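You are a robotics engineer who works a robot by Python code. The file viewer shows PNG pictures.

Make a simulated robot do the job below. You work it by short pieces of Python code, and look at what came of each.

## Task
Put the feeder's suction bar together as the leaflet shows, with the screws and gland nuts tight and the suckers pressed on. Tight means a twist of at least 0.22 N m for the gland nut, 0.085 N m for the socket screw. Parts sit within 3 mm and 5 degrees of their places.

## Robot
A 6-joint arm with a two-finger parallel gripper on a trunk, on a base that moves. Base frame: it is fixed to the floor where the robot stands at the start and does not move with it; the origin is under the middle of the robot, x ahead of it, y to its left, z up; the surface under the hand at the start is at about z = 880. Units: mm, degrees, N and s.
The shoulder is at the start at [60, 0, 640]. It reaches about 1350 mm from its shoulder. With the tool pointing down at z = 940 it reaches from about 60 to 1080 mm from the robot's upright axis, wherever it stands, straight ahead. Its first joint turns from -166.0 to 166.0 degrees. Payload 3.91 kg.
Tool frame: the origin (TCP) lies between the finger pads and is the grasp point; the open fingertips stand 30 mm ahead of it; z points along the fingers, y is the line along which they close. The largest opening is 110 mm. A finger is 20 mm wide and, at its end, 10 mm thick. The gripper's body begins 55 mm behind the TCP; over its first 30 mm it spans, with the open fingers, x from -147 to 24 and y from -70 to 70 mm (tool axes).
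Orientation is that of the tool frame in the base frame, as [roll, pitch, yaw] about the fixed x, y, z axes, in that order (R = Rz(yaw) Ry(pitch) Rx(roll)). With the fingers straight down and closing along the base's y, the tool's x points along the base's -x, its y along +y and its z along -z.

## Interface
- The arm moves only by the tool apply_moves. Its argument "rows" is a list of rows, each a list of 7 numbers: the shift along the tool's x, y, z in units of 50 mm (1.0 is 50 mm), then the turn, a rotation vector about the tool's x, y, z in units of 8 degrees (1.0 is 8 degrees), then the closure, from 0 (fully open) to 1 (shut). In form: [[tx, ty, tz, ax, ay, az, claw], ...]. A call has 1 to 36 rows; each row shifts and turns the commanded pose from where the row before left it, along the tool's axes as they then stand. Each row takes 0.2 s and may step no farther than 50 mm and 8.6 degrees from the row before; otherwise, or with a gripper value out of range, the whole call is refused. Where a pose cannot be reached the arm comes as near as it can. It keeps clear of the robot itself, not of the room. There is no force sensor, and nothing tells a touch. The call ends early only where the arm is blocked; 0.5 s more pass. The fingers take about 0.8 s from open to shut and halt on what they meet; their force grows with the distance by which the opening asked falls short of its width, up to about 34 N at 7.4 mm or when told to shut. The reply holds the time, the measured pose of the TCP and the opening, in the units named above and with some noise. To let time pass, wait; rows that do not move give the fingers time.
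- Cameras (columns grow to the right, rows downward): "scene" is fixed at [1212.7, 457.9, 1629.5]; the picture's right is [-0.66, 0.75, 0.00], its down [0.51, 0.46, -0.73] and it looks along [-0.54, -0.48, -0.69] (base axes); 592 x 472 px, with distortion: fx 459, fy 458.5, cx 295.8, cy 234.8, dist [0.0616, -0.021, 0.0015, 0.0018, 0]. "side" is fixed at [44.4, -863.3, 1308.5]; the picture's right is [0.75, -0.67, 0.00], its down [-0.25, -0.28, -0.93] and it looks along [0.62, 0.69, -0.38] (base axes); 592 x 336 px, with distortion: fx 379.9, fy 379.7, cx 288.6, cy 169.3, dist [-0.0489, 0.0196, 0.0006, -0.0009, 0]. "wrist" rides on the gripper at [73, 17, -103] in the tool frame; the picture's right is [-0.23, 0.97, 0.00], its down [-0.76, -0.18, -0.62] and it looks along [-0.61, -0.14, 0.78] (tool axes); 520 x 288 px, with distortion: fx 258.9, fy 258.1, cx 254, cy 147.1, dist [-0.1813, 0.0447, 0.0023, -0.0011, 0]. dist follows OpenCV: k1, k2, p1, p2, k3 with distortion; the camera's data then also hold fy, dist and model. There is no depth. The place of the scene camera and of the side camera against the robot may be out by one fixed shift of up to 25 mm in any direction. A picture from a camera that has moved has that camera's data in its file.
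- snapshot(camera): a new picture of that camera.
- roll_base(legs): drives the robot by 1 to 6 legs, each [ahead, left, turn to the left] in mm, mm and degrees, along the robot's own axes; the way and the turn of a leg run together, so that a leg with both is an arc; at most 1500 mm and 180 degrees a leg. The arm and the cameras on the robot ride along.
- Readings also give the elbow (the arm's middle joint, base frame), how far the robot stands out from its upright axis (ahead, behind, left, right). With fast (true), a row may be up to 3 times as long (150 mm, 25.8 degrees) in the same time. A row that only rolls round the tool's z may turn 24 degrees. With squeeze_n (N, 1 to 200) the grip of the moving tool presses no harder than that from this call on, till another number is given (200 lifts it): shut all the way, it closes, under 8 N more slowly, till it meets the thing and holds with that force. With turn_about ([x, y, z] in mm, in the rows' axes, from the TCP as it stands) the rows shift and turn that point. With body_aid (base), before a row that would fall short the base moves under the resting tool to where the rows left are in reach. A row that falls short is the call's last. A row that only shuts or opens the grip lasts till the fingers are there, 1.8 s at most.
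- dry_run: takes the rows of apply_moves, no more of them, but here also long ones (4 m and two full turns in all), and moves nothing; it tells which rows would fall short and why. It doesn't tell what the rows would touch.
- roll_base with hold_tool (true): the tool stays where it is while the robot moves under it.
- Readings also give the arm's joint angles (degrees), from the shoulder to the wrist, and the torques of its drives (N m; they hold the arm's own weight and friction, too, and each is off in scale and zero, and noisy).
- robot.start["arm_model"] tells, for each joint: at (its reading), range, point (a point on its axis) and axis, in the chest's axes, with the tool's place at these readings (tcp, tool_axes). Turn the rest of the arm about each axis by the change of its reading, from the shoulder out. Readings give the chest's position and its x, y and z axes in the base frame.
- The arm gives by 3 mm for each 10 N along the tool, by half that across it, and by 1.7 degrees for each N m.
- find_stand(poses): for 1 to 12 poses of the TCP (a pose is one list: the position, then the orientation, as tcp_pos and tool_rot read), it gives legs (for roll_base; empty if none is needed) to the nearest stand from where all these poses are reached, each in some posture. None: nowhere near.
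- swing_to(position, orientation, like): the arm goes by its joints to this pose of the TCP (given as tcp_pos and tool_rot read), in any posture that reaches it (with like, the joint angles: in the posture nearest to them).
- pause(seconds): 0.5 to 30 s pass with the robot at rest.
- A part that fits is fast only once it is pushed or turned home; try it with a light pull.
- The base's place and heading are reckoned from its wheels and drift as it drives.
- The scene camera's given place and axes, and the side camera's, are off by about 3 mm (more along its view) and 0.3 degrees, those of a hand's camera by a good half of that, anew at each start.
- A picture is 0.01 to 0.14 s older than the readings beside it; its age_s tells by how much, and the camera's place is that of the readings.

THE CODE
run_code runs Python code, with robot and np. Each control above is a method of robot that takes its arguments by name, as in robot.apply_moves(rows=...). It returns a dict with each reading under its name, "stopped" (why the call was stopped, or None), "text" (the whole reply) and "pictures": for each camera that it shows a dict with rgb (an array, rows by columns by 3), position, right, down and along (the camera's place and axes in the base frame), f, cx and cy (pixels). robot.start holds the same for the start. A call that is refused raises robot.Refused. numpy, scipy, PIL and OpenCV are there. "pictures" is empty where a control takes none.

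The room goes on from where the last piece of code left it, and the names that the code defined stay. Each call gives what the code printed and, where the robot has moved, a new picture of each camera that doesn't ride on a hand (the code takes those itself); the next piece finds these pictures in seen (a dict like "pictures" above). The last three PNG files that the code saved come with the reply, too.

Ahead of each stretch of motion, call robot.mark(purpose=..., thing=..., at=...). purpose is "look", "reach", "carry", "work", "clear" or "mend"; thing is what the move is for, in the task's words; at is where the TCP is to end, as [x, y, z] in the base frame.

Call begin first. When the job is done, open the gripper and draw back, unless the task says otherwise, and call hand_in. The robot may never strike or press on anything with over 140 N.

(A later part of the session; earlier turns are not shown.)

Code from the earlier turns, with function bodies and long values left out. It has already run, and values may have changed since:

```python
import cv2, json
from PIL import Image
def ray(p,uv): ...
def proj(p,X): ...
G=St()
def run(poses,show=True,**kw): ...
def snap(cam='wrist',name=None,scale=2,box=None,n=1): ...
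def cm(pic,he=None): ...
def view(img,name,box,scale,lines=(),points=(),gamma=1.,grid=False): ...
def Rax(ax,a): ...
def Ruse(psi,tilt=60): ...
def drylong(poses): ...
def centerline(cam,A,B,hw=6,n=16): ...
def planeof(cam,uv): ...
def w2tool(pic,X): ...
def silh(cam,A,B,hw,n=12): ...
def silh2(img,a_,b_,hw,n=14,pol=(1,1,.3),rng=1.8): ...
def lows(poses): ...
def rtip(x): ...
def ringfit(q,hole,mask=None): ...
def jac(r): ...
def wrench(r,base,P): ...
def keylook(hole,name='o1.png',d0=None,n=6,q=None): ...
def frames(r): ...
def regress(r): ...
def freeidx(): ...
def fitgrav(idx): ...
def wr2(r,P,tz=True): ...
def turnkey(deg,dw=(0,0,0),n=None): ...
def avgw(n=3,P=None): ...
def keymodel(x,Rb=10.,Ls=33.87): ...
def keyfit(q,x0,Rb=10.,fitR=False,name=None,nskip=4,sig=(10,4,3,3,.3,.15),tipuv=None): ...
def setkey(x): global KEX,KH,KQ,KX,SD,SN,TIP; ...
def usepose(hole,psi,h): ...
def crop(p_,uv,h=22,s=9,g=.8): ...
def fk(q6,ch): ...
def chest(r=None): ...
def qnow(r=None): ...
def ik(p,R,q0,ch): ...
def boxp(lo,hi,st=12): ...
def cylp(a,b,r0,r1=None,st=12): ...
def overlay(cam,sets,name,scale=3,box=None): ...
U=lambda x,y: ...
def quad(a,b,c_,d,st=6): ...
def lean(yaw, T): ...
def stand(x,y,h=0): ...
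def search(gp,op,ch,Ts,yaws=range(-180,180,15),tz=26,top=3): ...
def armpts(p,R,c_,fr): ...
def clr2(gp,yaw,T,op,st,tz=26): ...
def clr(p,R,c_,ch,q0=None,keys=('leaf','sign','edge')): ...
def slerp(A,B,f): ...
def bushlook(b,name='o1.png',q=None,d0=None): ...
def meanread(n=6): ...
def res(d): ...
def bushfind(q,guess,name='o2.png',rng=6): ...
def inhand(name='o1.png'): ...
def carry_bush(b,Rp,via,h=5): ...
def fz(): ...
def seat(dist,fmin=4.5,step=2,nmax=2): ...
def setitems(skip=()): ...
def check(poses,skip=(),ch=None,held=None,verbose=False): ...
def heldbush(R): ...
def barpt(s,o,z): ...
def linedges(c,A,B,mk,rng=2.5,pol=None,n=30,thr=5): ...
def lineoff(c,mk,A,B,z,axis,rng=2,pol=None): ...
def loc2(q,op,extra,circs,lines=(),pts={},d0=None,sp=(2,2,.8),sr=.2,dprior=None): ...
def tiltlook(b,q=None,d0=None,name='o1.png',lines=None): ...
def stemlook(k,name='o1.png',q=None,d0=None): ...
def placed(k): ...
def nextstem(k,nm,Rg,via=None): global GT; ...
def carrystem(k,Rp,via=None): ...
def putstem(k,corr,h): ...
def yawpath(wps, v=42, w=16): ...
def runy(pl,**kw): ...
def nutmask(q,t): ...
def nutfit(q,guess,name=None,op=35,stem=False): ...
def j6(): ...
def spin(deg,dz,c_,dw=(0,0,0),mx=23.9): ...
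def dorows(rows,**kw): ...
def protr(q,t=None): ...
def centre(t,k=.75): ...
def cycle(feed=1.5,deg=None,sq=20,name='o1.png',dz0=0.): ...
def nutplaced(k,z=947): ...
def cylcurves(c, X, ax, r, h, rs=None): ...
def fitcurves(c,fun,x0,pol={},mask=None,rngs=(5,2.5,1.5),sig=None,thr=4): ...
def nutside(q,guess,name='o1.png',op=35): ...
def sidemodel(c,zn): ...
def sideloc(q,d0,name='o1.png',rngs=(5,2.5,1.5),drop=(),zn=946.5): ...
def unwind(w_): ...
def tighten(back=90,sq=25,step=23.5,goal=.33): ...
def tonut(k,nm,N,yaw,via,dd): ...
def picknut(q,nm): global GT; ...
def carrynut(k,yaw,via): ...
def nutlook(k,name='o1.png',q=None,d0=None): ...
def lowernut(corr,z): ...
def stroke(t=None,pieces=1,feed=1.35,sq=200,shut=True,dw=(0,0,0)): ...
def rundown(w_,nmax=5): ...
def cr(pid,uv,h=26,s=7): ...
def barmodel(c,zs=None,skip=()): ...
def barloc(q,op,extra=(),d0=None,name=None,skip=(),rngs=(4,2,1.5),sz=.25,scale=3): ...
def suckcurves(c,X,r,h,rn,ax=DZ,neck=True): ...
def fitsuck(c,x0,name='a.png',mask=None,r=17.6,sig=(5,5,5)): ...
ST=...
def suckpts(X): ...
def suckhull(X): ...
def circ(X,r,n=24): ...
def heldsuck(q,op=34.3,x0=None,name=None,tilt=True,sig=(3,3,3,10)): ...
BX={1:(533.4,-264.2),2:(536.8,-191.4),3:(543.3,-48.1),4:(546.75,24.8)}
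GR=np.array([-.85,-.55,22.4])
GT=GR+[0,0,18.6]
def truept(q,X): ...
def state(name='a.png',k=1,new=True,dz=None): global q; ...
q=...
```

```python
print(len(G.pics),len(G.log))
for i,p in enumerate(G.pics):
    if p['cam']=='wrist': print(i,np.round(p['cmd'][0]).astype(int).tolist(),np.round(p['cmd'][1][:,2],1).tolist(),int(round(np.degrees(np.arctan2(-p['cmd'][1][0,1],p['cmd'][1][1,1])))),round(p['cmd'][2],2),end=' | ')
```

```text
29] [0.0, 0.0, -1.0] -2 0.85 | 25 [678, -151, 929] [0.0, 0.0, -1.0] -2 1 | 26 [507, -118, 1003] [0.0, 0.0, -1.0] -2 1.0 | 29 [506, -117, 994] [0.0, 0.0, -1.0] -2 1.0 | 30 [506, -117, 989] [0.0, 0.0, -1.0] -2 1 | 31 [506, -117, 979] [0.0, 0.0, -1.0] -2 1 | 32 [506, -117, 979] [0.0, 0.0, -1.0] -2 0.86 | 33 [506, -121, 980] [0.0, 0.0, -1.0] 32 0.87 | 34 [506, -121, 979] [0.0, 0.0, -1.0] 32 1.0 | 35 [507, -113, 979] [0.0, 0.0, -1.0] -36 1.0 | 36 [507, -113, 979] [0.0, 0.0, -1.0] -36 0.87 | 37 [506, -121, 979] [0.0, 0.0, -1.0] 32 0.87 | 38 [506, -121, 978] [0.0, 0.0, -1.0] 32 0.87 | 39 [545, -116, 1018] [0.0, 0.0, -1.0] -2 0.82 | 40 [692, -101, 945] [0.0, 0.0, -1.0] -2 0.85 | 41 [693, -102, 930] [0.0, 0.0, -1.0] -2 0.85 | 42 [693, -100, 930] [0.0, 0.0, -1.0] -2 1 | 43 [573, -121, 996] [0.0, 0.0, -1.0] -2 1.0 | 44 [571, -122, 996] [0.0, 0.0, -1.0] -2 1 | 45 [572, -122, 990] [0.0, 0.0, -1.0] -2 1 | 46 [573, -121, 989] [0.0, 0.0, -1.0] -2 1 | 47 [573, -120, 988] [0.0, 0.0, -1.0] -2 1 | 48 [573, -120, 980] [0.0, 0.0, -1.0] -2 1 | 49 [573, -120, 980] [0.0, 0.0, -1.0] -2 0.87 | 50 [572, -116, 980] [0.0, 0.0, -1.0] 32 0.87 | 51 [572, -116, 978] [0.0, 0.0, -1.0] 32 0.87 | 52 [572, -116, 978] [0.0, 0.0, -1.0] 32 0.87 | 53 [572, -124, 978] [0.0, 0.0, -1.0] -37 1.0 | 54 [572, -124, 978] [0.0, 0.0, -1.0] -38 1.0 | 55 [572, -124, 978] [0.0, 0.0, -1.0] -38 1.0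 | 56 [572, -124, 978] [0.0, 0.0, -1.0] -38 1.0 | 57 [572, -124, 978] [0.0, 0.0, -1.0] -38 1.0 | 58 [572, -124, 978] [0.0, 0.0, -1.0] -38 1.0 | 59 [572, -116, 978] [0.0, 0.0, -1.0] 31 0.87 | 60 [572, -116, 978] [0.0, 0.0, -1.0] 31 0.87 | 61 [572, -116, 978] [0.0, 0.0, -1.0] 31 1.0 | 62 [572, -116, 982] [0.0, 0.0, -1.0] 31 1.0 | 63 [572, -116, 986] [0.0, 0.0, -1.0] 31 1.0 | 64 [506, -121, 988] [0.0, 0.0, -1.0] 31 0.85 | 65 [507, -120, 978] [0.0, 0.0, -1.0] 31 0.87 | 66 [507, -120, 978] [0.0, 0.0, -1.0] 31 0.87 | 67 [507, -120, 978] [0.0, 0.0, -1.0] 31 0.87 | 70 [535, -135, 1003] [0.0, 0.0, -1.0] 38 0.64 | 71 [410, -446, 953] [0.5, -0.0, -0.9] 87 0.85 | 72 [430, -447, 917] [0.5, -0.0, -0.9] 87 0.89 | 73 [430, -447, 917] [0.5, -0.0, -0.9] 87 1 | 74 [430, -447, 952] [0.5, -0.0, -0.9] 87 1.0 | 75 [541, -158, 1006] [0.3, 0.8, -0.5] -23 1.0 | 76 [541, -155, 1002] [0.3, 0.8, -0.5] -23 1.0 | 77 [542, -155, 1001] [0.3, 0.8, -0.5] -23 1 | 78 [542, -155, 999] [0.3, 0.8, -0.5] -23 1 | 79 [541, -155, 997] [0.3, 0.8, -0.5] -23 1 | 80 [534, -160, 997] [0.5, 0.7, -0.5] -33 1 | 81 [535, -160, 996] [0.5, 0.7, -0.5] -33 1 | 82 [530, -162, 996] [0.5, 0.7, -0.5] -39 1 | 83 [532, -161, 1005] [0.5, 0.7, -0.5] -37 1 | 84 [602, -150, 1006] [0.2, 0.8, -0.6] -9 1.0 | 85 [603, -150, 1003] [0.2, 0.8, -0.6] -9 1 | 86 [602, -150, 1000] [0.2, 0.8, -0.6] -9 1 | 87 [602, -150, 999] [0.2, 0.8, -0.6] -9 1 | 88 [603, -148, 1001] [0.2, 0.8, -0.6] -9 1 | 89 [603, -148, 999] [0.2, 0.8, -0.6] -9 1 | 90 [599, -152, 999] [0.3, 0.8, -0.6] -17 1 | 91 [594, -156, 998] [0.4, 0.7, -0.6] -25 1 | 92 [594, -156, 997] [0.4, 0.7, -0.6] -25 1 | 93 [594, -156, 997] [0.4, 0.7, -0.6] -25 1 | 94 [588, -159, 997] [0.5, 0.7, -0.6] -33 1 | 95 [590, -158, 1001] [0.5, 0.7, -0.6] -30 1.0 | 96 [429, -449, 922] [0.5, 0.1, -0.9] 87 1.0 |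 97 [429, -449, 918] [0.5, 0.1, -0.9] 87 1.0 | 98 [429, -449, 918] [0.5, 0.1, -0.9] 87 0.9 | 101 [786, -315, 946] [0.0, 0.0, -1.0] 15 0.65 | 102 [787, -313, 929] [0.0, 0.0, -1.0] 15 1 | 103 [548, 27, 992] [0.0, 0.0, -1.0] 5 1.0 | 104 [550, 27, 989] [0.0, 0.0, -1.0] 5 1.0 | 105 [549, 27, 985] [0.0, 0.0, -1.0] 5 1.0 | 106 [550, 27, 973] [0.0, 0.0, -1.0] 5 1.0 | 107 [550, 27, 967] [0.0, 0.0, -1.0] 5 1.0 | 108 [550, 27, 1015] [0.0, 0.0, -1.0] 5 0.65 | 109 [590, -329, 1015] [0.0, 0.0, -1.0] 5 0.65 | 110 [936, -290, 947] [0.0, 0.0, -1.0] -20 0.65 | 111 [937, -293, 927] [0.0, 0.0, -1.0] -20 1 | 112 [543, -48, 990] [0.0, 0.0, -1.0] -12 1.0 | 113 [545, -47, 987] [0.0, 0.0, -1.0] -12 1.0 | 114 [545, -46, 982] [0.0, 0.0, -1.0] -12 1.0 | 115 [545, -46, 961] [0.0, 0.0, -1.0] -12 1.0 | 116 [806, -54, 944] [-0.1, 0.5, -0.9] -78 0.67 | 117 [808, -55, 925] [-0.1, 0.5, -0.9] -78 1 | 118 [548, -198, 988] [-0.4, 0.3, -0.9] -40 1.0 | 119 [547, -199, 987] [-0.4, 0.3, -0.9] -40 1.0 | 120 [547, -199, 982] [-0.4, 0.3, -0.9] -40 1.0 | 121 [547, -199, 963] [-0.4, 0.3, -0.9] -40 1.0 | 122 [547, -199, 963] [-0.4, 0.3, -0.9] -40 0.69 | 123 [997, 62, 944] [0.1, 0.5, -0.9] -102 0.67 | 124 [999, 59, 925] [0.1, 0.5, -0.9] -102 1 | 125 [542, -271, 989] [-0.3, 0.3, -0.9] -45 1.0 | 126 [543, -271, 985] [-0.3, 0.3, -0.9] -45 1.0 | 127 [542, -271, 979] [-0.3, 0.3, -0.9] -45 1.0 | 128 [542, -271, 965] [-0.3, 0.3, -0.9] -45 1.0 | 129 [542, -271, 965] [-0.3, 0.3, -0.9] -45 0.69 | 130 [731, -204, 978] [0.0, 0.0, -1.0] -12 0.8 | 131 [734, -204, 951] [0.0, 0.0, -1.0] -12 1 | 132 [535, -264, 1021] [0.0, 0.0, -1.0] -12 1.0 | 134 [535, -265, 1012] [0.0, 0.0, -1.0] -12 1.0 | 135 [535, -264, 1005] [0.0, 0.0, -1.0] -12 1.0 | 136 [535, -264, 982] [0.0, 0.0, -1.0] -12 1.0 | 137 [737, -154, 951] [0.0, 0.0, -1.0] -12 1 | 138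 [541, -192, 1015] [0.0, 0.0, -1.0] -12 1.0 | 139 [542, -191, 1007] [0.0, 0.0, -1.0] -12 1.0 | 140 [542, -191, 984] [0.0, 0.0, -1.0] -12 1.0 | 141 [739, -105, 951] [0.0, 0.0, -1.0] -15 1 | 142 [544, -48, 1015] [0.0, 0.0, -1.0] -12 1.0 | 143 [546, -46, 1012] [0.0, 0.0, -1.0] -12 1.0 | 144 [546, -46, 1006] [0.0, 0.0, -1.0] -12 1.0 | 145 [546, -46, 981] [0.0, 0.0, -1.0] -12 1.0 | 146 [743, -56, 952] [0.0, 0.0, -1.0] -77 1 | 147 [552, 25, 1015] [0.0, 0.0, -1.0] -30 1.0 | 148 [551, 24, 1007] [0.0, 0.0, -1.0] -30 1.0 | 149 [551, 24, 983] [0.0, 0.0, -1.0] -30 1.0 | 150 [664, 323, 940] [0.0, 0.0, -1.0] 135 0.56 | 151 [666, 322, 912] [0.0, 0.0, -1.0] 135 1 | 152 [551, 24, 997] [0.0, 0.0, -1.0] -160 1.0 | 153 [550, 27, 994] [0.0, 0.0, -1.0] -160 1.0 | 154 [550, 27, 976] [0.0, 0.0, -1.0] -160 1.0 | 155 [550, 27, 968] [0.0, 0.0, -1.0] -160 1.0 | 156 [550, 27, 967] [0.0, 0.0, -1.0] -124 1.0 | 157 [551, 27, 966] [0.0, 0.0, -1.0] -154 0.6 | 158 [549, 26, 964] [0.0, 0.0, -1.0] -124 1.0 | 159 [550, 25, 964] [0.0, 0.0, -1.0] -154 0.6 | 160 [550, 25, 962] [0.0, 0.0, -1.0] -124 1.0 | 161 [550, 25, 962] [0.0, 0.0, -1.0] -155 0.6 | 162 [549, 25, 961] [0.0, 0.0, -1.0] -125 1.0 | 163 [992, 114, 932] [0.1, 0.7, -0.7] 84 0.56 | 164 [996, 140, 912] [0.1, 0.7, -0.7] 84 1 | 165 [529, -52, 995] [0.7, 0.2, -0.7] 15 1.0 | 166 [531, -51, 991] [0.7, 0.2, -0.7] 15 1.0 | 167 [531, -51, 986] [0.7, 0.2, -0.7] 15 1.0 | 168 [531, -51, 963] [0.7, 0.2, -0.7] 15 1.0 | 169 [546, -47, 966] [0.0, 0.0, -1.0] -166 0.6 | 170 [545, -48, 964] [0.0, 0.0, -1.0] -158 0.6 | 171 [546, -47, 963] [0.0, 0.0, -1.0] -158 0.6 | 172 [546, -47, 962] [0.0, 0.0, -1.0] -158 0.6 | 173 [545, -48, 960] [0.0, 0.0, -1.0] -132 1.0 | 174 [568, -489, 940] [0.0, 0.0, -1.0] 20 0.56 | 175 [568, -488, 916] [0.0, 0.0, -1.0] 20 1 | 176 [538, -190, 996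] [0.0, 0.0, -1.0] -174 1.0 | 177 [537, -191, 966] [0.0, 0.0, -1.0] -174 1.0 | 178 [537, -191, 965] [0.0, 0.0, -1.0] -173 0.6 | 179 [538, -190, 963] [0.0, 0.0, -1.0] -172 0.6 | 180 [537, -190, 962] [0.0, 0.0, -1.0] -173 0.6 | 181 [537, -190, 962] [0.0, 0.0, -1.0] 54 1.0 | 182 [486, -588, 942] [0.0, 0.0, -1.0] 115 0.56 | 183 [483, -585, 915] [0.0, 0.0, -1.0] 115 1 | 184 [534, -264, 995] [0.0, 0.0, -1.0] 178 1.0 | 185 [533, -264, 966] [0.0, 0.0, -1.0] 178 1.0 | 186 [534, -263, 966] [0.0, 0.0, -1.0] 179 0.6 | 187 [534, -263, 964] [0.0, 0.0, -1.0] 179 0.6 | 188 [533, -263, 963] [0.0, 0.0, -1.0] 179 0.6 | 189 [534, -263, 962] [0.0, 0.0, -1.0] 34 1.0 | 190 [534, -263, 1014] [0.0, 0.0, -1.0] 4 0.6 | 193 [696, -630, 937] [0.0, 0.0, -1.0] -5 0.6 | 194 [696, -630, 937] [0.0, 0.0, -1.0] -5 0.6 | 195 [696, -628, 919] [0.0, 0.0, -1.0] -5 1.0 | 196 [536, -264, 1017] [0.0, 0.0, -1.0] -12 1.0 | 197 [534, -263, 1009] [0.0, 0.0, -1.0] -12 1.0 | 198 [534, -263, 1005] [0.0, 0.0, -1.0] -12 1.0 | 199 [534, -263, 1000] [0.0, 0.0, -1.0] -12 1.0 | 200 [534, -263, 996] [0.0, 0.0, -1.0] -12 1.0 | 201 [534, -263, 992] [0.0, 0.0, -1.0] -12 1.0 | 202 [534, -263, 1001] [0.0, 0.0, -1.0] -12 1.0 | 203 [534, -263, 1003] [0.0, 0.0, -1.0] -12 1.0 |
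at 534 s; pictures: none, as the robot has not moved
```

```python
for i,(p,R,c_,r) in enumerate(G.log):
    if 'joint torques' in r and any(np.hypot(p[0]-b[0]-2,p[1]-b[1])<9 for b in BX.values()) and p[2]<1030:
        try: w=wr2(r,p+R@[0,0,35])
        except Exception as e: continue
        if i<len(G.log): print(i,round(r['t']),np.round(p,0).astype(int).tolist(),'ez %.1f'%(r['tcp_pos'][2]-p[2]),'op',r['opening'],'Fz %.1f'%w[2])
```

```text
115 254 [548, 27, 992] ez -0.7 op 23.9 Fz 0.7
116 255 [550, 27, 989] ez -1.5 op 23.9 Fz -0.9
117 255 [549, 27, 985] ez 0.1 op 23.9 Fz 1.0
118 256 [550, 27, 982] ez -0.7 op 23.9 Fz -0.0
119 257 [550, 27, 973] ez 0.5 op 23.4 Fz -0.6
120 257 [550, 27, 969] ez 1.5 op 23.3 Fz 2.5
121 258 [550, 27, 967] ez 3.4 op 23.3 Fz 8.5
122 260 [550, 27, 1015] ez 1.7 op 38.3 Fz -0.1
126 270 [543, -48, 990] ez 2.9 op 23.8 Fz -0.2
127 270 [545, -47, 987] ez 2.5 op 23.8 Fz -0.5
128 271 [545, -46, 982] ez 4.0 op 23.8 Fz 0.6
129 272 [545, -46, 965] ez 5.6 op 23.8 Fz 3.3
130 272 [545, -46, 963] ez 7.6 op 23.8 Fz 4.3
131 273 [545, -46, 961] ez 7.9 op 24.1 Fz 11.0
132 274 [545, -46, 961] ez 2.4 op 34.2 Fz -0.2
155 304 [535, -264, 1021] ez 2.5 op 6.5 Fz -0.2
156 305 [535, -265, 1012] ez 3.9 op 6.5 Fz -0.1
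157 306 [535, -264, 1005] ez 3.5 op 6.5 Fz -0.0
158 307 [535, -264, 989] ez 3.5 op 6.5 Fz 0.4
159 307 [535, -264, 987] ez 3.9 op 6.5 Fz 1.3
160 308 [535, -264, 984] ez 4.5 op 6.5 Fz 3.1
161 308 [535, -264, 982] ez 7.0 op 6.5 Fz 10.5
162 309 [535, -264, 982] ez 3.0 op 16.9 Fz 0.5
165 314 [541, -192, 1015] ez 4.0 op 6.7 Fz -0.3
166 315 [542, -191, 1007] ez 3.4 op 6.7 Fz -0.3
167 316 [542, -191, 984] ez 5.2 op 6.7 Fz 7.4
168 316 [542, -191, 984] ez 2.9 op 17.0 Fz -0.5
171 322 [544, -48, 1015] ez 4.3 op 6.8 Fz 0.1
172 322 [546, -46, 1012] ez 5.0 op 6.8 Fz 0.6
173 323 [546, -46, 1006] ez 4.9 op 6.8 Fz 0.2
174 324 [546, -46, 984] ez 4.7 op 6.8 Fz -0.1
175 324 [546, -46, 982] ez 4.8 op 6.8 Fz 3.0
176 325 [546, -46, 981] ez 6.3 op 6.8 Fz 7.7
177 325 [546, -46, 981] ez 3.5 op 16.6 Fz 0.2
180 332 [552, 25, 1015] ez 2.6 op 6.5 Fz -0.9
181 333 [551, 24, 1007] ez 4.1 op 6.5 Fz -0.4
182 334 [551, 24, 984] ez 3.6 op 6.5 Fz 0.1
183 334 [551, 24, 983] ez 4.8 op 6.5 Fz 3.8
184 335 [551, 24, 983] ez 2.6 op 17.6 Fz -0.5
188 343 [551, 24, 997] ez 3.2 op 34.5 Fz 0.1
189 343 [550, 27, 994] ez 2.6 op 34.5 Fz -0.1
190 344 [550, 27, 987] ez 4.6 op 34.5 Fz 0.6
191 345 [550, 27, 976] ez 3.9 op 34.5 Fz -0.7
192 345 [550, 27, 972] ez 4.4 op 34.5 Fz -0.2
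193 346 [550, 27, 970] ez 3.0 op 34.5 Fz 0.1
194 346 [550, 27, 968] ez 4.7 op 34.5 Fz 4.6
195 350 [550, 27, 967] ez 2.2 op 34.1 Fz 1.3
196 354 [551, 27, 966] ez 2.0 op 43.9 Fz -0.5
197 358 [549, 26, 964] ez 3.1 op 33.9 Fz 1.0
198 362 [550, 25, 964] ez 2.3 op 43.8 Fz 0.0
199 366 [550, 25, 962] ez 2.9 op 33.9 Fz 1.2
200 370 [550, 25, 962] ez 2.0 op 43.8 Fz 0.2
201 374 [549, 25, 961] ez 3.1 op 34.3 Fz 1.1
202 376 [549, 25, 961] ez 1.5 op 44.2 Fz 0.4
215 397 [546, -47, 966] ez 3.2 op 43.8 Fz -0.3
216 401 [545, -48, 964] ez 2.8 op 34.0 Fz 3.4
217 405 [545, -48, 964] ez 2.2 op 43.9 Fz 0.5
218 409 [545, -48, 963] ez 3.3 op 34.0 Fz 0.9
219 413 [546, -47, 963] ez 1.1 op 44.0 Fz 0.1
220 417 [546, -47, 962] ez 2.8 op 35.1 Fz -2.6
221 421 [546, -47, 962] ez 3.7 op 44.1 Fz 0.2
222 423 [545, -48, 961] ez 3.1 op 35.2 Fz 1.8
223 425 [545, -48, 961] ez 2.4 op 35.0 Fz 0.9
224 427 [545, -48, 960] ez 2.2 op 35.0 Fz 1.1
225 429 [545, -48, 960] ez 1.9 op 33.8 Fz -3.2
226 430 [545, -48, 960] ez 2.3 op 34.9 Fz 0.8
227 431 [545, -48, 960] ez 2.4 op 35.5 Fz 0.8
228 432 [545, -48, 960] ez 2.8 op 34.1 Fz 1.4
229 433 [545, -48, 960] ez 4.0 op 35.4 Fz 0.6
230 436 [545, -48, 960] ez 1.7 op 33.6 Fz 1.1
231 436 [545, -48, 960] ez 1.6 op 34.1 Fz 0.6
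232 438 [545, -48, 960] ez 2.5 op 44.3 Fz -0.2
236 448 [538, -190, 996] ez 2.7 op 34.2 Fz 0.4
237 448 [537, -191, 986] ez 3.0 op 34.2 Fz -0.2
238 449 [537, -191, 970] ez 3.9 op 34.2 Fz -0.3
239 450 [537, -191, 968] ez 2.3 op 33.8 Fz -0.2
240 451 [537, -191, 966] ez 4.4 op 33.8 Fz 4.4
241 454 [537, -190, 965] ez 5.0 op 33.6 Fz 7.8
242 458 [537, -191, 965] ez 2.5 op 43.8 Fz -0.8
243 462 [537, -191, 963] ez 2.7 op 33.7 Fz -0.1
244 466 [538, -190, 963] ez 1.9 op 43.5 Fz 0.2
245 470 [537, -190, 962] ez 2.6 op 34.5 Fz -0.0
246 474 [537, -190, 962] ez 3.1 op 43.5 Fz -0.4
247 475 [537, -190, 962] ez 3.5 op 35.3 Fz 0.5
248 477 [537, -190, 962] ez 1.9 op 34.3 Fz 0.3
249 477 [537, -190, 962] ez 0.8 op 44.2 Fz 0.1
253 487 [534, -264, 995] ez 1.5 op 34.6 Fz -0.1
254 487 [533, -264, 986] ez 1.0 op 34.6 Fz -0.8
255 488 [533, -264, 971] ez 0.5 op 34.0 Fz 0.8
256 489 [533, -264, 968] ez 1.0 op 33.9 Fz 0.7
257 489 [533, -264, 966] ez 3.1 op 33.9 Fz 8.6
258 492 [534, -263, 966] ez 4.1 op 33.6 Fz 2.3
259 496 [534, -263, 966] ez 2.6 op 43.7 Fz -0.5
260 500 [533, -263, 964] ez 2.9 op 33.6 Fz 2.2
261 504 [534, -263, 964] ez 2.3 op 43.8 Fz 0.1
262 508 [533, -263, 963] ez 1.9 op 34.8 Fz -0.5
263 512 [533, -263, 963] ez 1.4 op 43.8 Fz -0.3
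264 514 [534, -263, 963] ez 2.5 op 35.1 Fz 0.6
265 515 [534, -263, 962] ez 1.6 op 33.9 Fz -0.0
266 516 [534, -263, 962] ez 1.1 op 35.0 Fz -0.4
267 516 [534, -263, 962] ez 1.1 op 35.0 Fz 0.3
268 517 [534, -263, 962] ez 2.4 op 34.2 Fz -0.3
269 518 [534, -263, 962] ez 2.8 op 33.5 Fz 0.6
270 518 [534, -263, 962] ez 2.0 op 43.8 Fz -0.4
271 520 [534, -263, 1014] ez 2.4 op 43.8 Fz -0.5
275 529 [536, -264, 1017] ez 0.5 op 34.3 Fz -0.3
276 530 [534, -263, 1009] ez 2.0 op 34.3 Fz 0.4
277 531 [534, -263, 1005] ez 1.5 op 33.8 Fz 0.1
278 531 [534, -263, 1000] ez 3.3 op 33.8 Fz 2.3
279 532 [534, -263, 996] ez 6.3 op 33.8 Fz 9.3
280 532 [534, -263, 992] ez 10.2 op 33.8 Fz 18.3
281 534 [534, -263, 1001] ez 2.4 op 33.8 Fz -1.9
282 534 [534, -263, 1003] ez 1.7 op 33.8 Fz -0.4
at 534 s; pictures: none, as the robot has not moved
```

```python
for i,p in enumerate(G.pics[:25]): print(i,p['cam'],np.round(p['cmd'][0]).astype(int).tolist(),np.round(p['cmd'][1][:,2],1).tolist())
ims=[cv2.resize(G.pics[i]['rgb'],(390,216)) for i in range(16)]
Image.fromarray(np.vstack([np.hstack(ims[k*4:k*4+4]) for k in range(4)])).save('a.png')
Image.fromarray(np.hstack([view(G.pics[i]['rgb'],None,(200,20,310,150),5,gamma=.7) for i in(130,132,136)])).save('b.png')
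```

```text
0 wrist [585, -110, 1110] [0.0, 0.0, -1.0]
1 wrist [681, 242, 1116] [0.5, -0.1, -0.8]
2 wrist [629, 226, 985] [0.0, 0.0, -1.0]
3 side [629, 226, 985] [0.0, 0.0, -1.0]
4 wrist [630, 224, 926] [0.0, 0.0, -1.0]
5 wrist [630, 224, 926] [0.0, 0.0, -1.0]
6 wrist [548, -85, 1035] [0.0, 0.0, -1.0]
7 wrist [538, -119, 998] [0.0, 0.0, -1.0]
8 wrist [540, -119, 992] [0.0, 0.0, -1.0]
9 wrist [540, -120, 986] [0.0, 0.0, -1.0]
10 wrist [540, -120, 970] [0.0, 0.0, -1.0]
11 wrist [540, -120, 970] [0.0, 0.0, -1.0]
12 wrist [561, 362, 960] [0.0, 0.0, -1.0]
13 wrist [561, 359, 912] [0.0, 0.0, -1.0]
14 wrist [561, 358, 916] [0.0, 0.0, -1.0]
15 wrist [540, -120, 994] [0.0, 0.0, -1.0]
16 wrist [541, -120, 980] [0.0, 0.0, -1.0]
17 wrist [541, -120, 978] [0.0, 0.0, -1.0]
18 wrist [541, -120, 978] [0.0, 0.0, -1.0]
19 wrist [540, -119, 977] [0.0, 0.0, -1.0]
20 wrist [540, -119, 978] [0.0, 0.0, -1.0]
21 wrist [540, -118, 978] [0.0, 0.0, -1.0]
22 wrist [540, -118, 978] [0.0, 0.0, -1.0]
23 wrist [679, -151, 955] [0.0, 0.0, -1.0]
24 wrist [678, -151, 929] [0.0, 0.0, -1.0]
at 534 s; pictures: a.png, b.png
```

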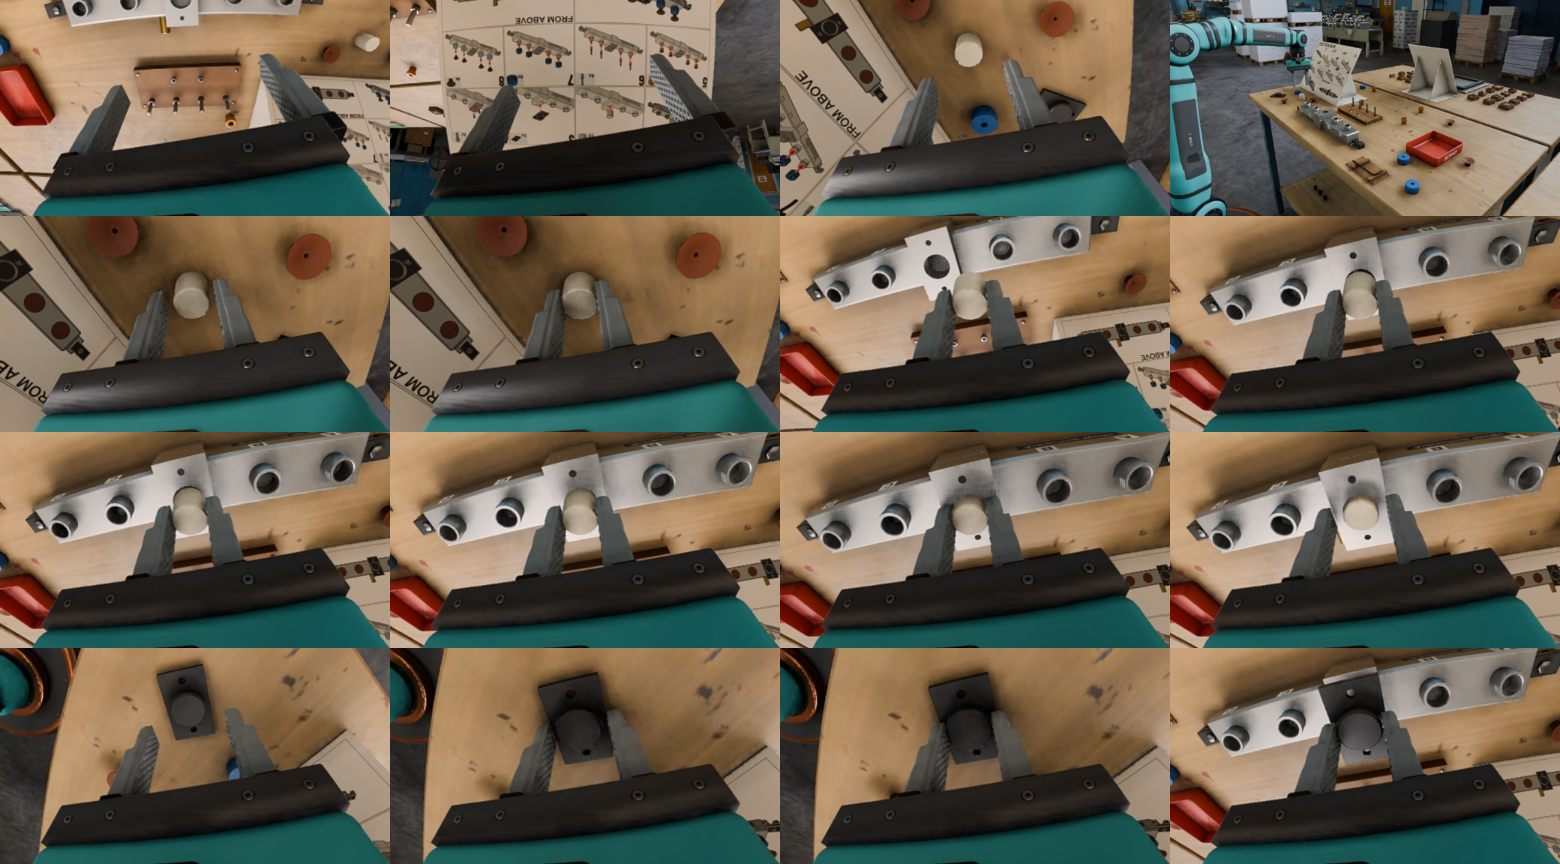

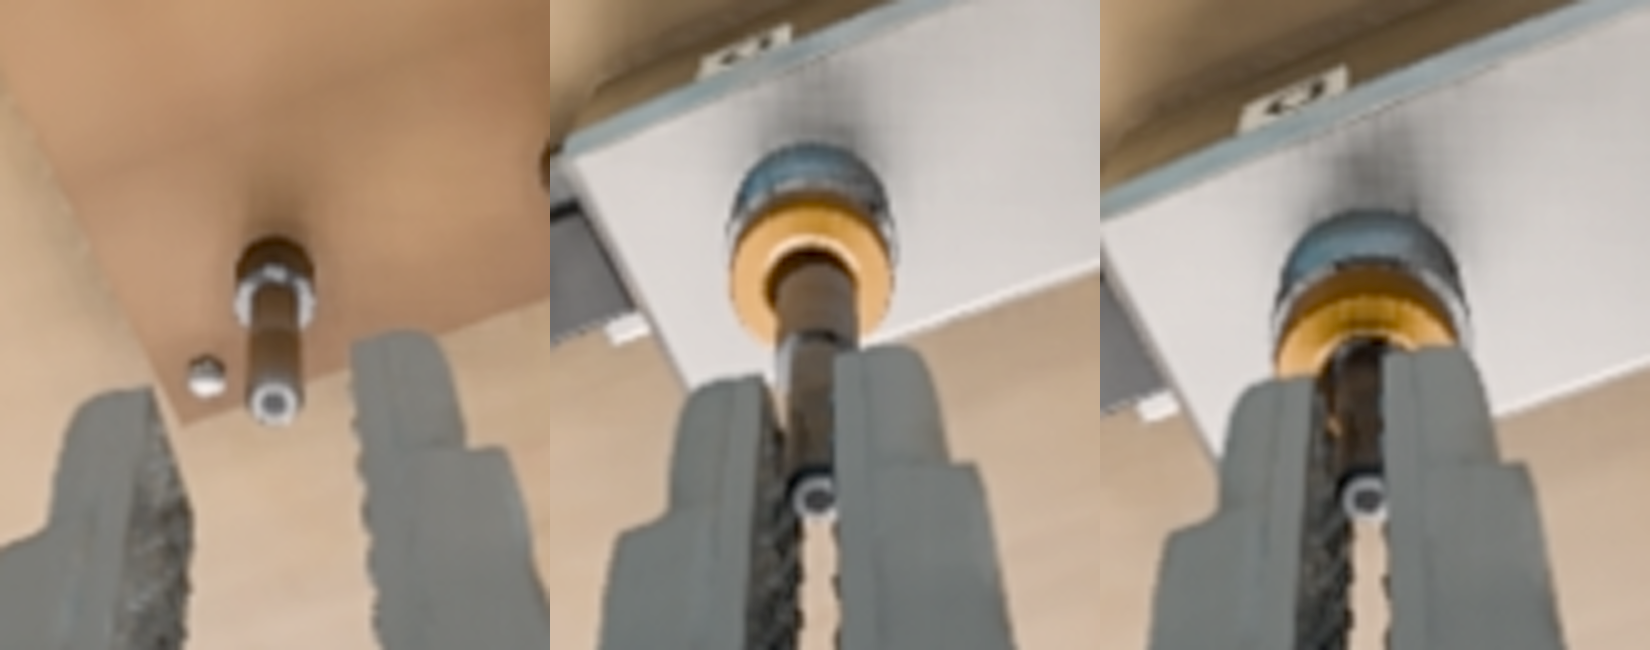

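```python
im=G.pics[1]['rgb'][::-1,::-1].copy()
view(im,'a.png',(60,140,470,288),4,gamma=.7)
view(im,'b.png',(340,160,460,260),10,gamma=.7)
Image.fromarray(np.hstack([view(G.pics[i]['rgb'],None,(200,10,400,150),4,gamma=.7) for i in(140,145)])).save('c.png')
```

```text
at 534 s; pictures: a.png, b.png, c.png
```

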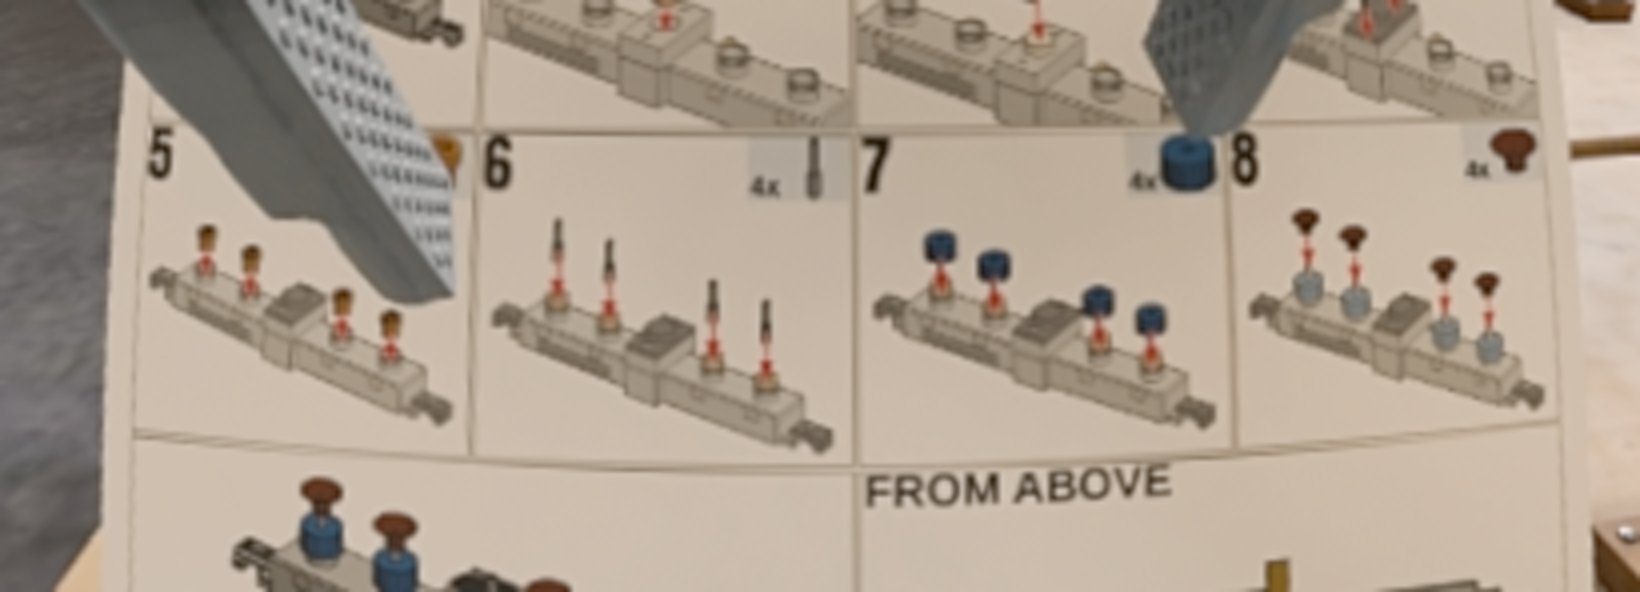

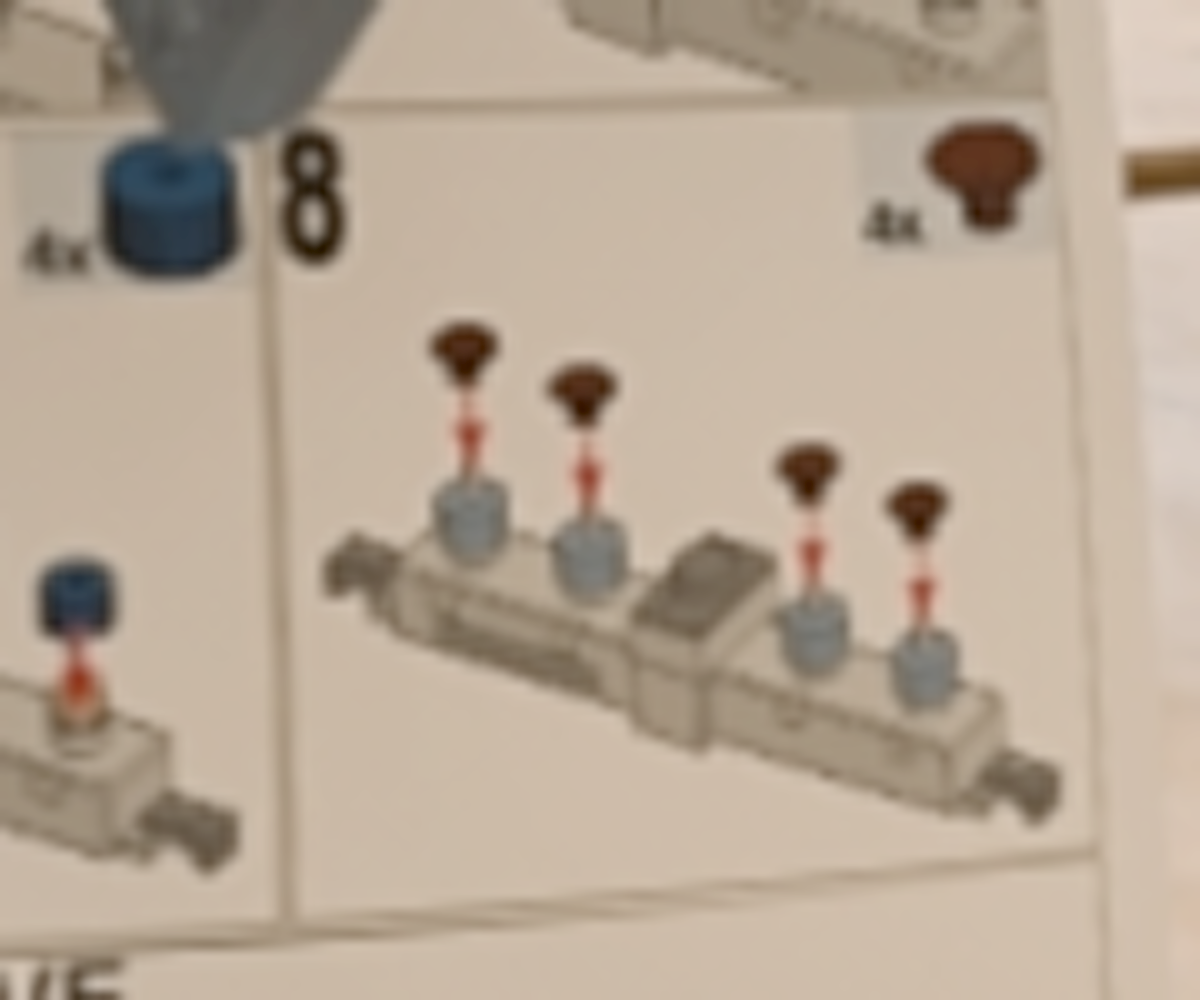

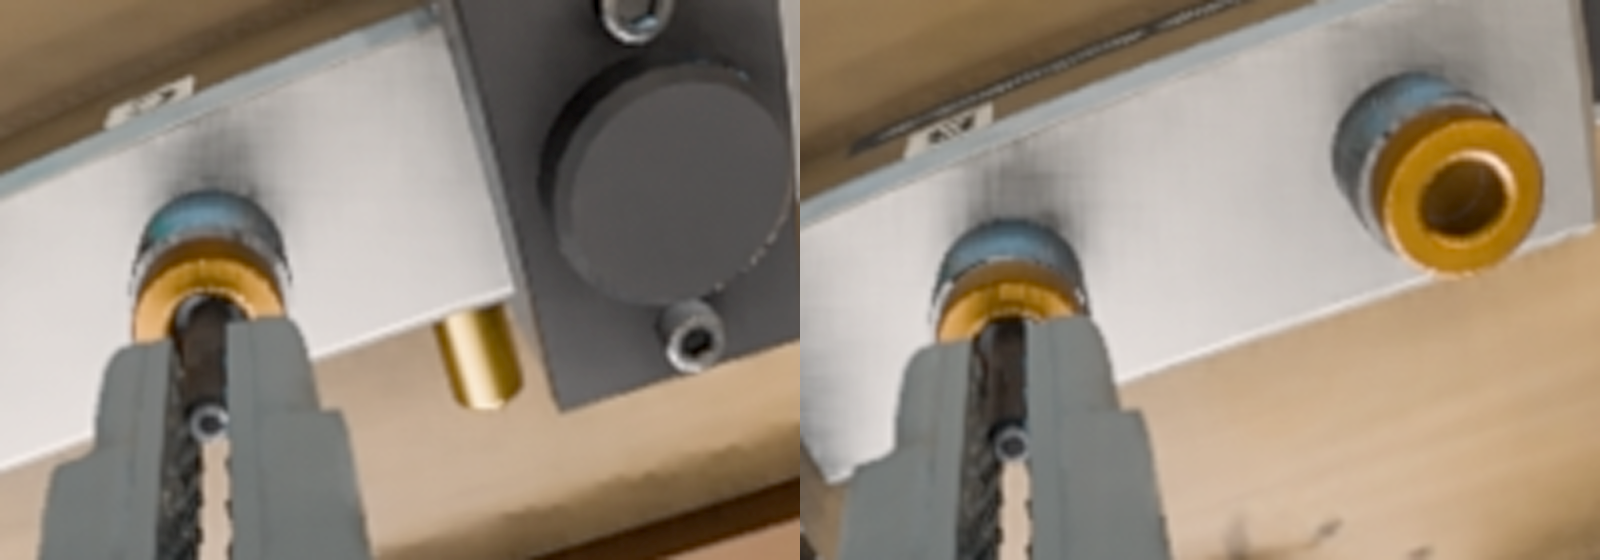

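```python
ims=[]
for i in range(137,192):
    p=G.pics[i]
    if p['cam']!='wrist': continue
    c=cm(p)
    for k in BX:
        X=np.r_[BX[k],945];v=X-c['position']
        if v@c['along']<30: continue
        uv=proj(c,X)
        if 25<uv[0]<495 and 20<uv[1]<140 and np.linalg.norm(v)<230 and np.hypot(*(p['cmd'][0][:2]-X[:2]))>30: ims.append((i,k,uv,np.linalg.norm(v)))
print([(i,k,int(d)) for i,k,uv,d in ims])
sel=ims[:18]
tiles=[]
for i,k,uv,d in sel:
    im=cv2.getRectSubPix(G.pics[i]['rgb'],(56,64),(float(uv[0]),float(uv[1])));im=cv2.resize(im,None,fx=5,fy=5,interpolation=cv2.INTER_CUBIC);im=(255*(im/255.)**.7).astype(np.uint8)
    cv2.putText(im,'%d b%d'%(i,k),(5,20),0,.7,(255,255,0),2);tiles.append(im)
while len(tiles)%6: tiles.append(tiles[0]*0)
Image.fromarray(np.vstack([np.hstack(tiles[j:j+6]) for j in range(0,len(tiles),6)])).save('a.png')
```

```text
[(138, 1, 213), (139, 1, 207), (140, 1, 190), (142, 4, 195), (143, 4, 191), (144, 4, 186), (145, 4, 165), (147, 3, 220), (148, 3, 214), (152, 3, 191), (153, 3, 190), (154, 3, 174), (155, 3, 169), (165, 4, 188), (166, 4, 185), (167, 4, 183), (168, 4, 178), (169, 2, 208), (169, 4, 160), (170, 4, 155), (171, 4, 153), (172, 4, 153), (173, 4, 136), (176, 1, 186), (176, 3, 228), (177, 1, 159), (177, 3, 207), (178, 1, 159), (178, 3, 205), (179, 1, 159), (179, 3, 204), (180, 1, 158), (180, 3, 203), (181, 1, 133), (184, 2, 193), (185, 2, 169), (186, 2, 168), (187, 2, 167), (188, 2, 165), (190, 2, 200)]
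at 534 s; pictures: a.png
```

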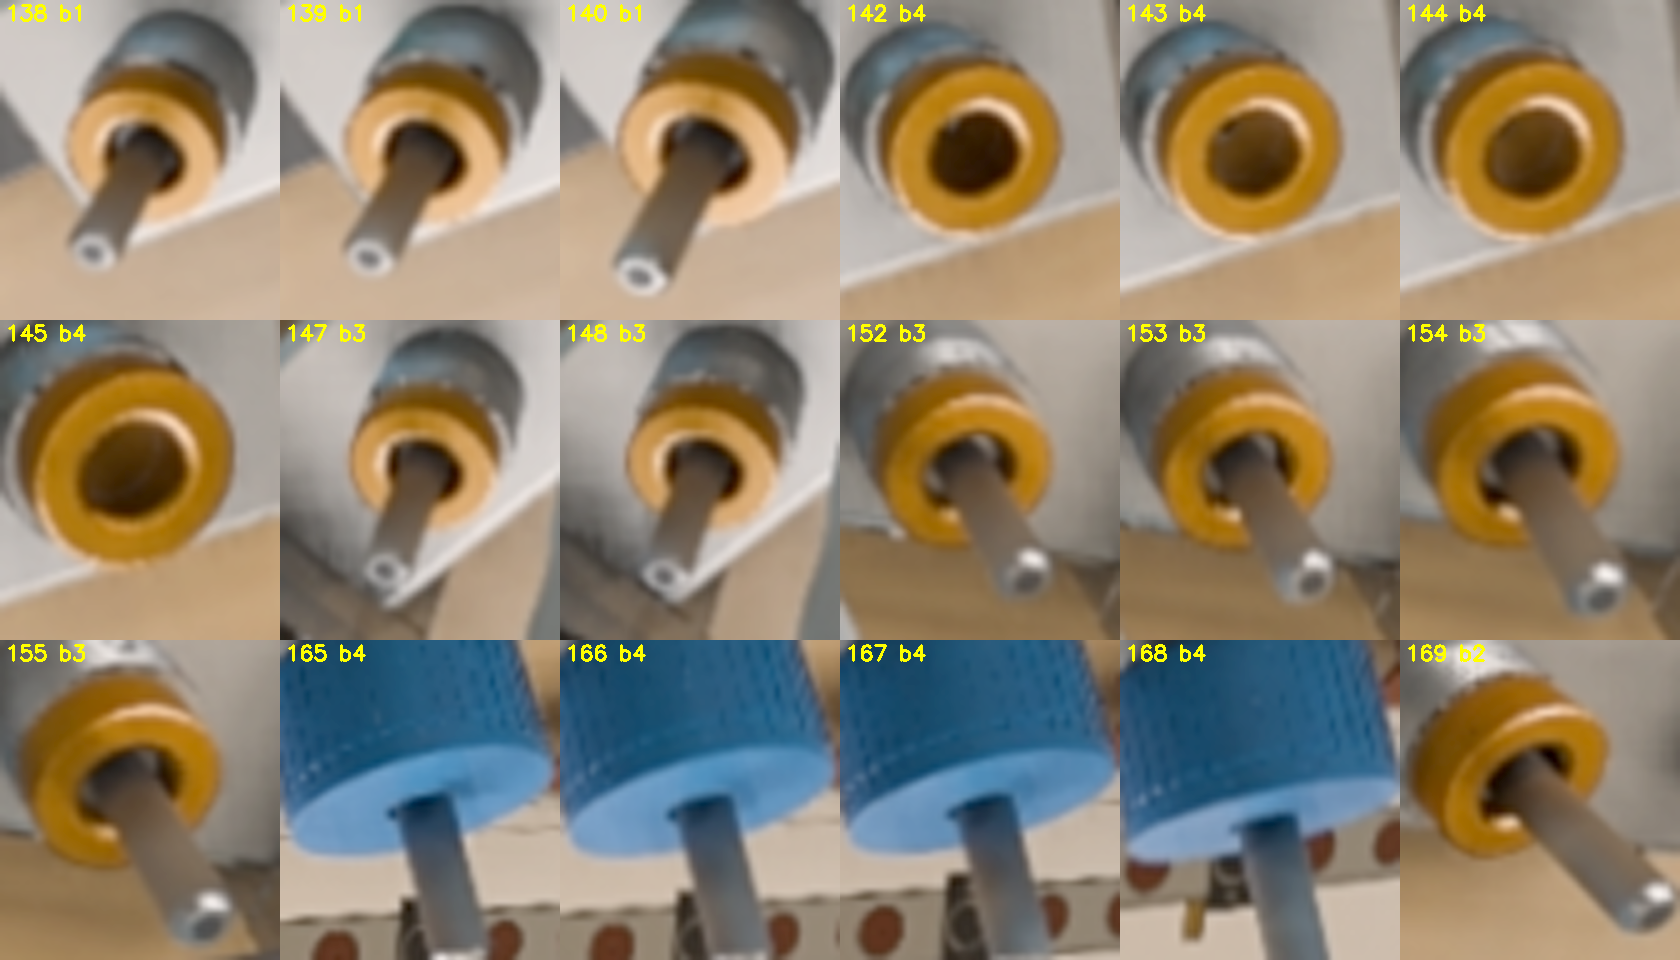

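```python
p=G.pics[130];c=cm(p);print(p.get('d'))
def zonaxis(c,uv,xy):
    o,d=ray(c,uv);t=(np.array(xy)-o[:2])@d[:2]/(d[:2]@d[:2]);return o+d*t
pg=G.pics[131];xy=(pg['cmd'][0]+pg.get('d',np.zeros(6))[:3])[:2];print(xy,pg.get('d'))
p0=dict(p,d=np.zeros(6));c=cm(p0);xy=pg['cmd'][0][:2]
for uv in((254.6,100.2),(254.6,79.6)): print(zonaxis(c,uv,xy))
L=[]
top=zonaxis(c,(254.6,100.2),xy)
for h in(0,30,35,40): L.append(proj(c,circ(top-[0,0,h],5.4 if h else 2.9)))
a=view(p['rgb'],None,(230,55,280,115),14,L,gamma=.7);b=view(p['rgb'],None,(230,55,280,115),14,gamma=.7)
Image.fromarray(np.hstack([a,b])).save('a.png')
p=G.pics[140];c=cm(p);L=[proj(c,circ(np.r_[BX[1],z],r_)) for z,r_ in((939.5,10),(939.5,5.6),(970.8,2.9),(936,3.85),(933,3.85))]
uv=proj(c,np.r_[BX[1],950]);bx=(uv[0]-30,uv[1]-32,uv[0]+30,uv[1]+28)
Image.fromarray(np.hstack([view(p['rgb'],None,bx,13,L,gamma=.6),view(p['rgb'],None,bx,13,gamma=.5)])).save('b.png')
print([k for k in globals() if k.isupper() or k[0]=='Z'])
```

```text
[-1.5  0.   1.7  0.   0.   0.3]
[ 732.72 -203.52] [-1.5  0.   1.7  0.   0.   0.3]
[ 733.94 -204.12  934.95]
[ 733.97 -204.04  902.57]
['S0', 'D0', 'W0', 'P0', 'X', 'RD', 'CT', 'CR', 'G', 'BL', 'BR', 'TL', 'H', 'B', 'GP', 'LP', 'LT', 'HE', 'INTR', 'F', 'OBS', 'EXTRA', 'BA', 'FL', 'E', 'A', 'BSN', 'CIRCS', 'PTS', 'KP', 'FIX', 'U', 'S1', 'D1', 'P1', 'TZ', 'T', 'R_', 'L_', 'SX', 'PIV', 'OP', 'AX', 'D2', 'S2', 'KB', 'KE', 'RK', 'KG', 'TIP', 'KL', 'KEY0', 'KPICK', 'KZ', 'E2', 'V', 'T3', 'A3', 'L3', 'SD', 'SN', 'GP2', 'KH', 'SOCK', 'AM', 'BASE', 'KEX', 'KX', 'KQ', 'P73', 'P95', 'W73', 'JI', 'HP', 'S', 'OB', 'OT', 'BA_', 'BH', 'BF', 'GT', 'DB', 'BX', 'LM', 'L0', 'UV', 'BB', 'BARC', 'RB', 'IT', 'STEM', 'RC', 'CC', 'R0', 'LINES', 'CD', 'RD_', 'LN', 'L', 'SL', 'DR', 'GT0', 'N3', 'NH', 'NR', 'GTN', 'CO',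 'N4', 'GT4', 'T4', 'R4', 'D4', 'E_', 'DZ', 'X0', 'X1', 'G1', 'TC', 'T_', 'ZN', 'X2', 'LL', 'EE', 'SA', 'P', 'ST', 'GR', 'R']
at 534 s; pictures: a.png, b.png
```

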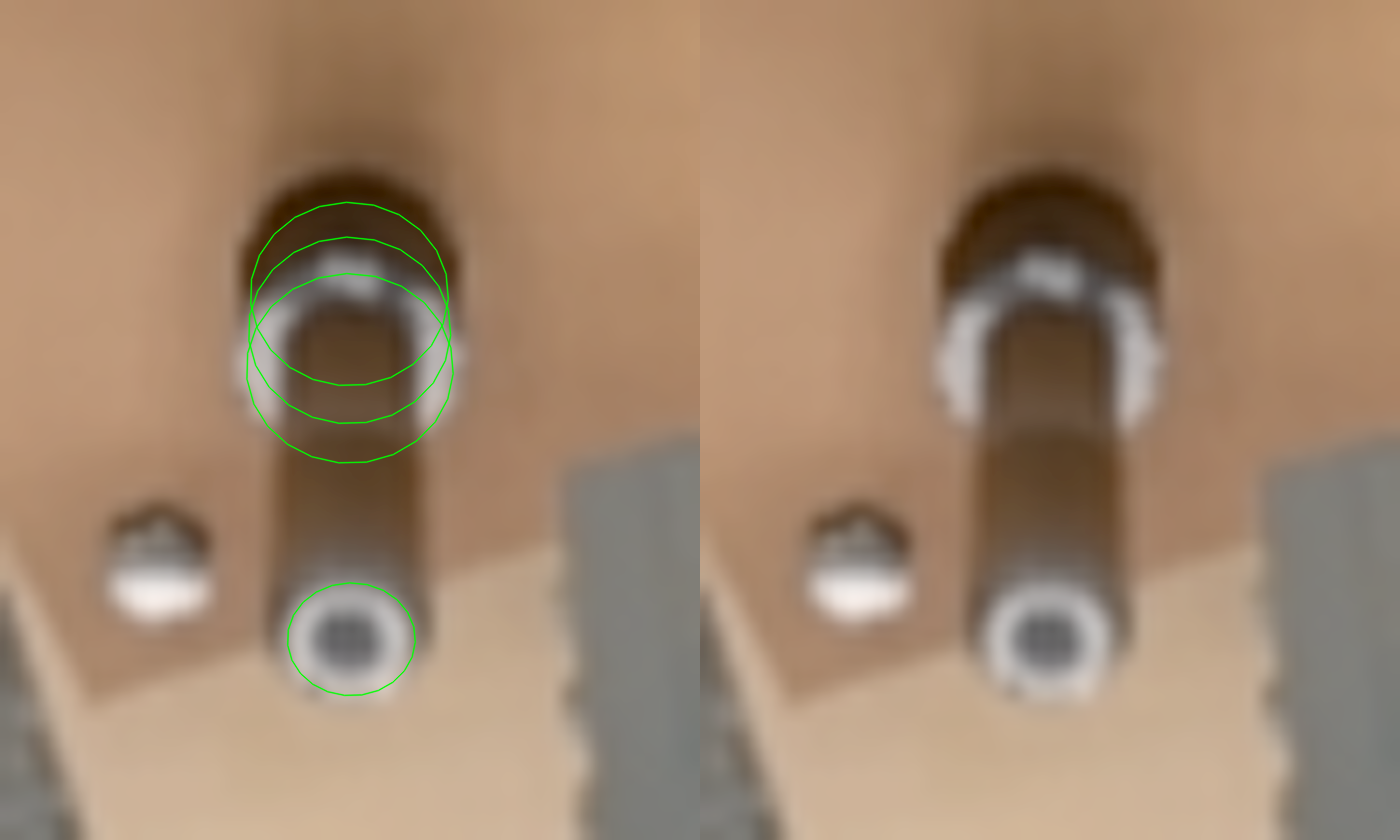

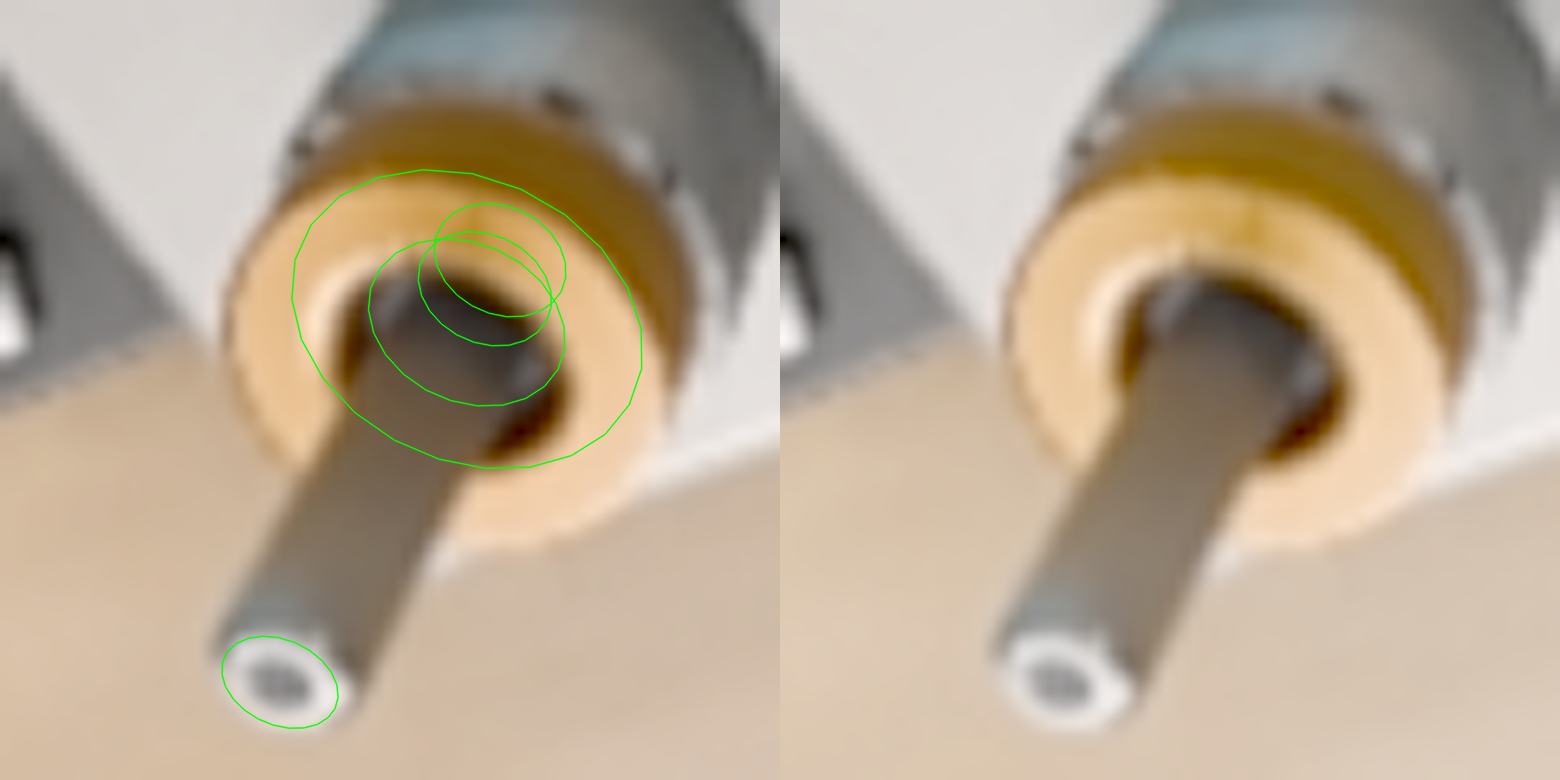

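```python
run([(G.p+[0,0,2.5],G.R,1.0)]);print(fz())
state()
```

```text
t 534.7 tcp [530.6, -264.2, 1007.3] err [-2.93 -0.79  1.72] rot err [0.08, 0.39, 0.6] open 33.8 q [-12.1, -15.0, 0.0, 111.0, 0.2, 84.2, 23.5] tq [-0.23, -8.99, 0.87, -22.61, -0.25, 0.52, -0.08]
[ 1.07 -0.16 -3.94 -0.06]
d [-0.84  0.47  0.75 -0.13 -0.01  0.53  0.01  0.    0.    0.  ] {'n1near': 0.1, 'n1foot': -0.1, 'n2far': -0.1, 'n2near': -0.1, 'n2foot': -0.1, 'r2': -0.0, 'dt': 0.3}
rim,tilt [ 0.04 -0.44 21.6  -2.04] foot [-0.62 -0.44 40.19] hole px [252.88 109.8 ] rms 0.13
foot-stem [ 0.05  0.78 -5.36] fixedgrip [-0.18  0.76 -5.48]
at 535 s; pictures: scene, side, a.png
```

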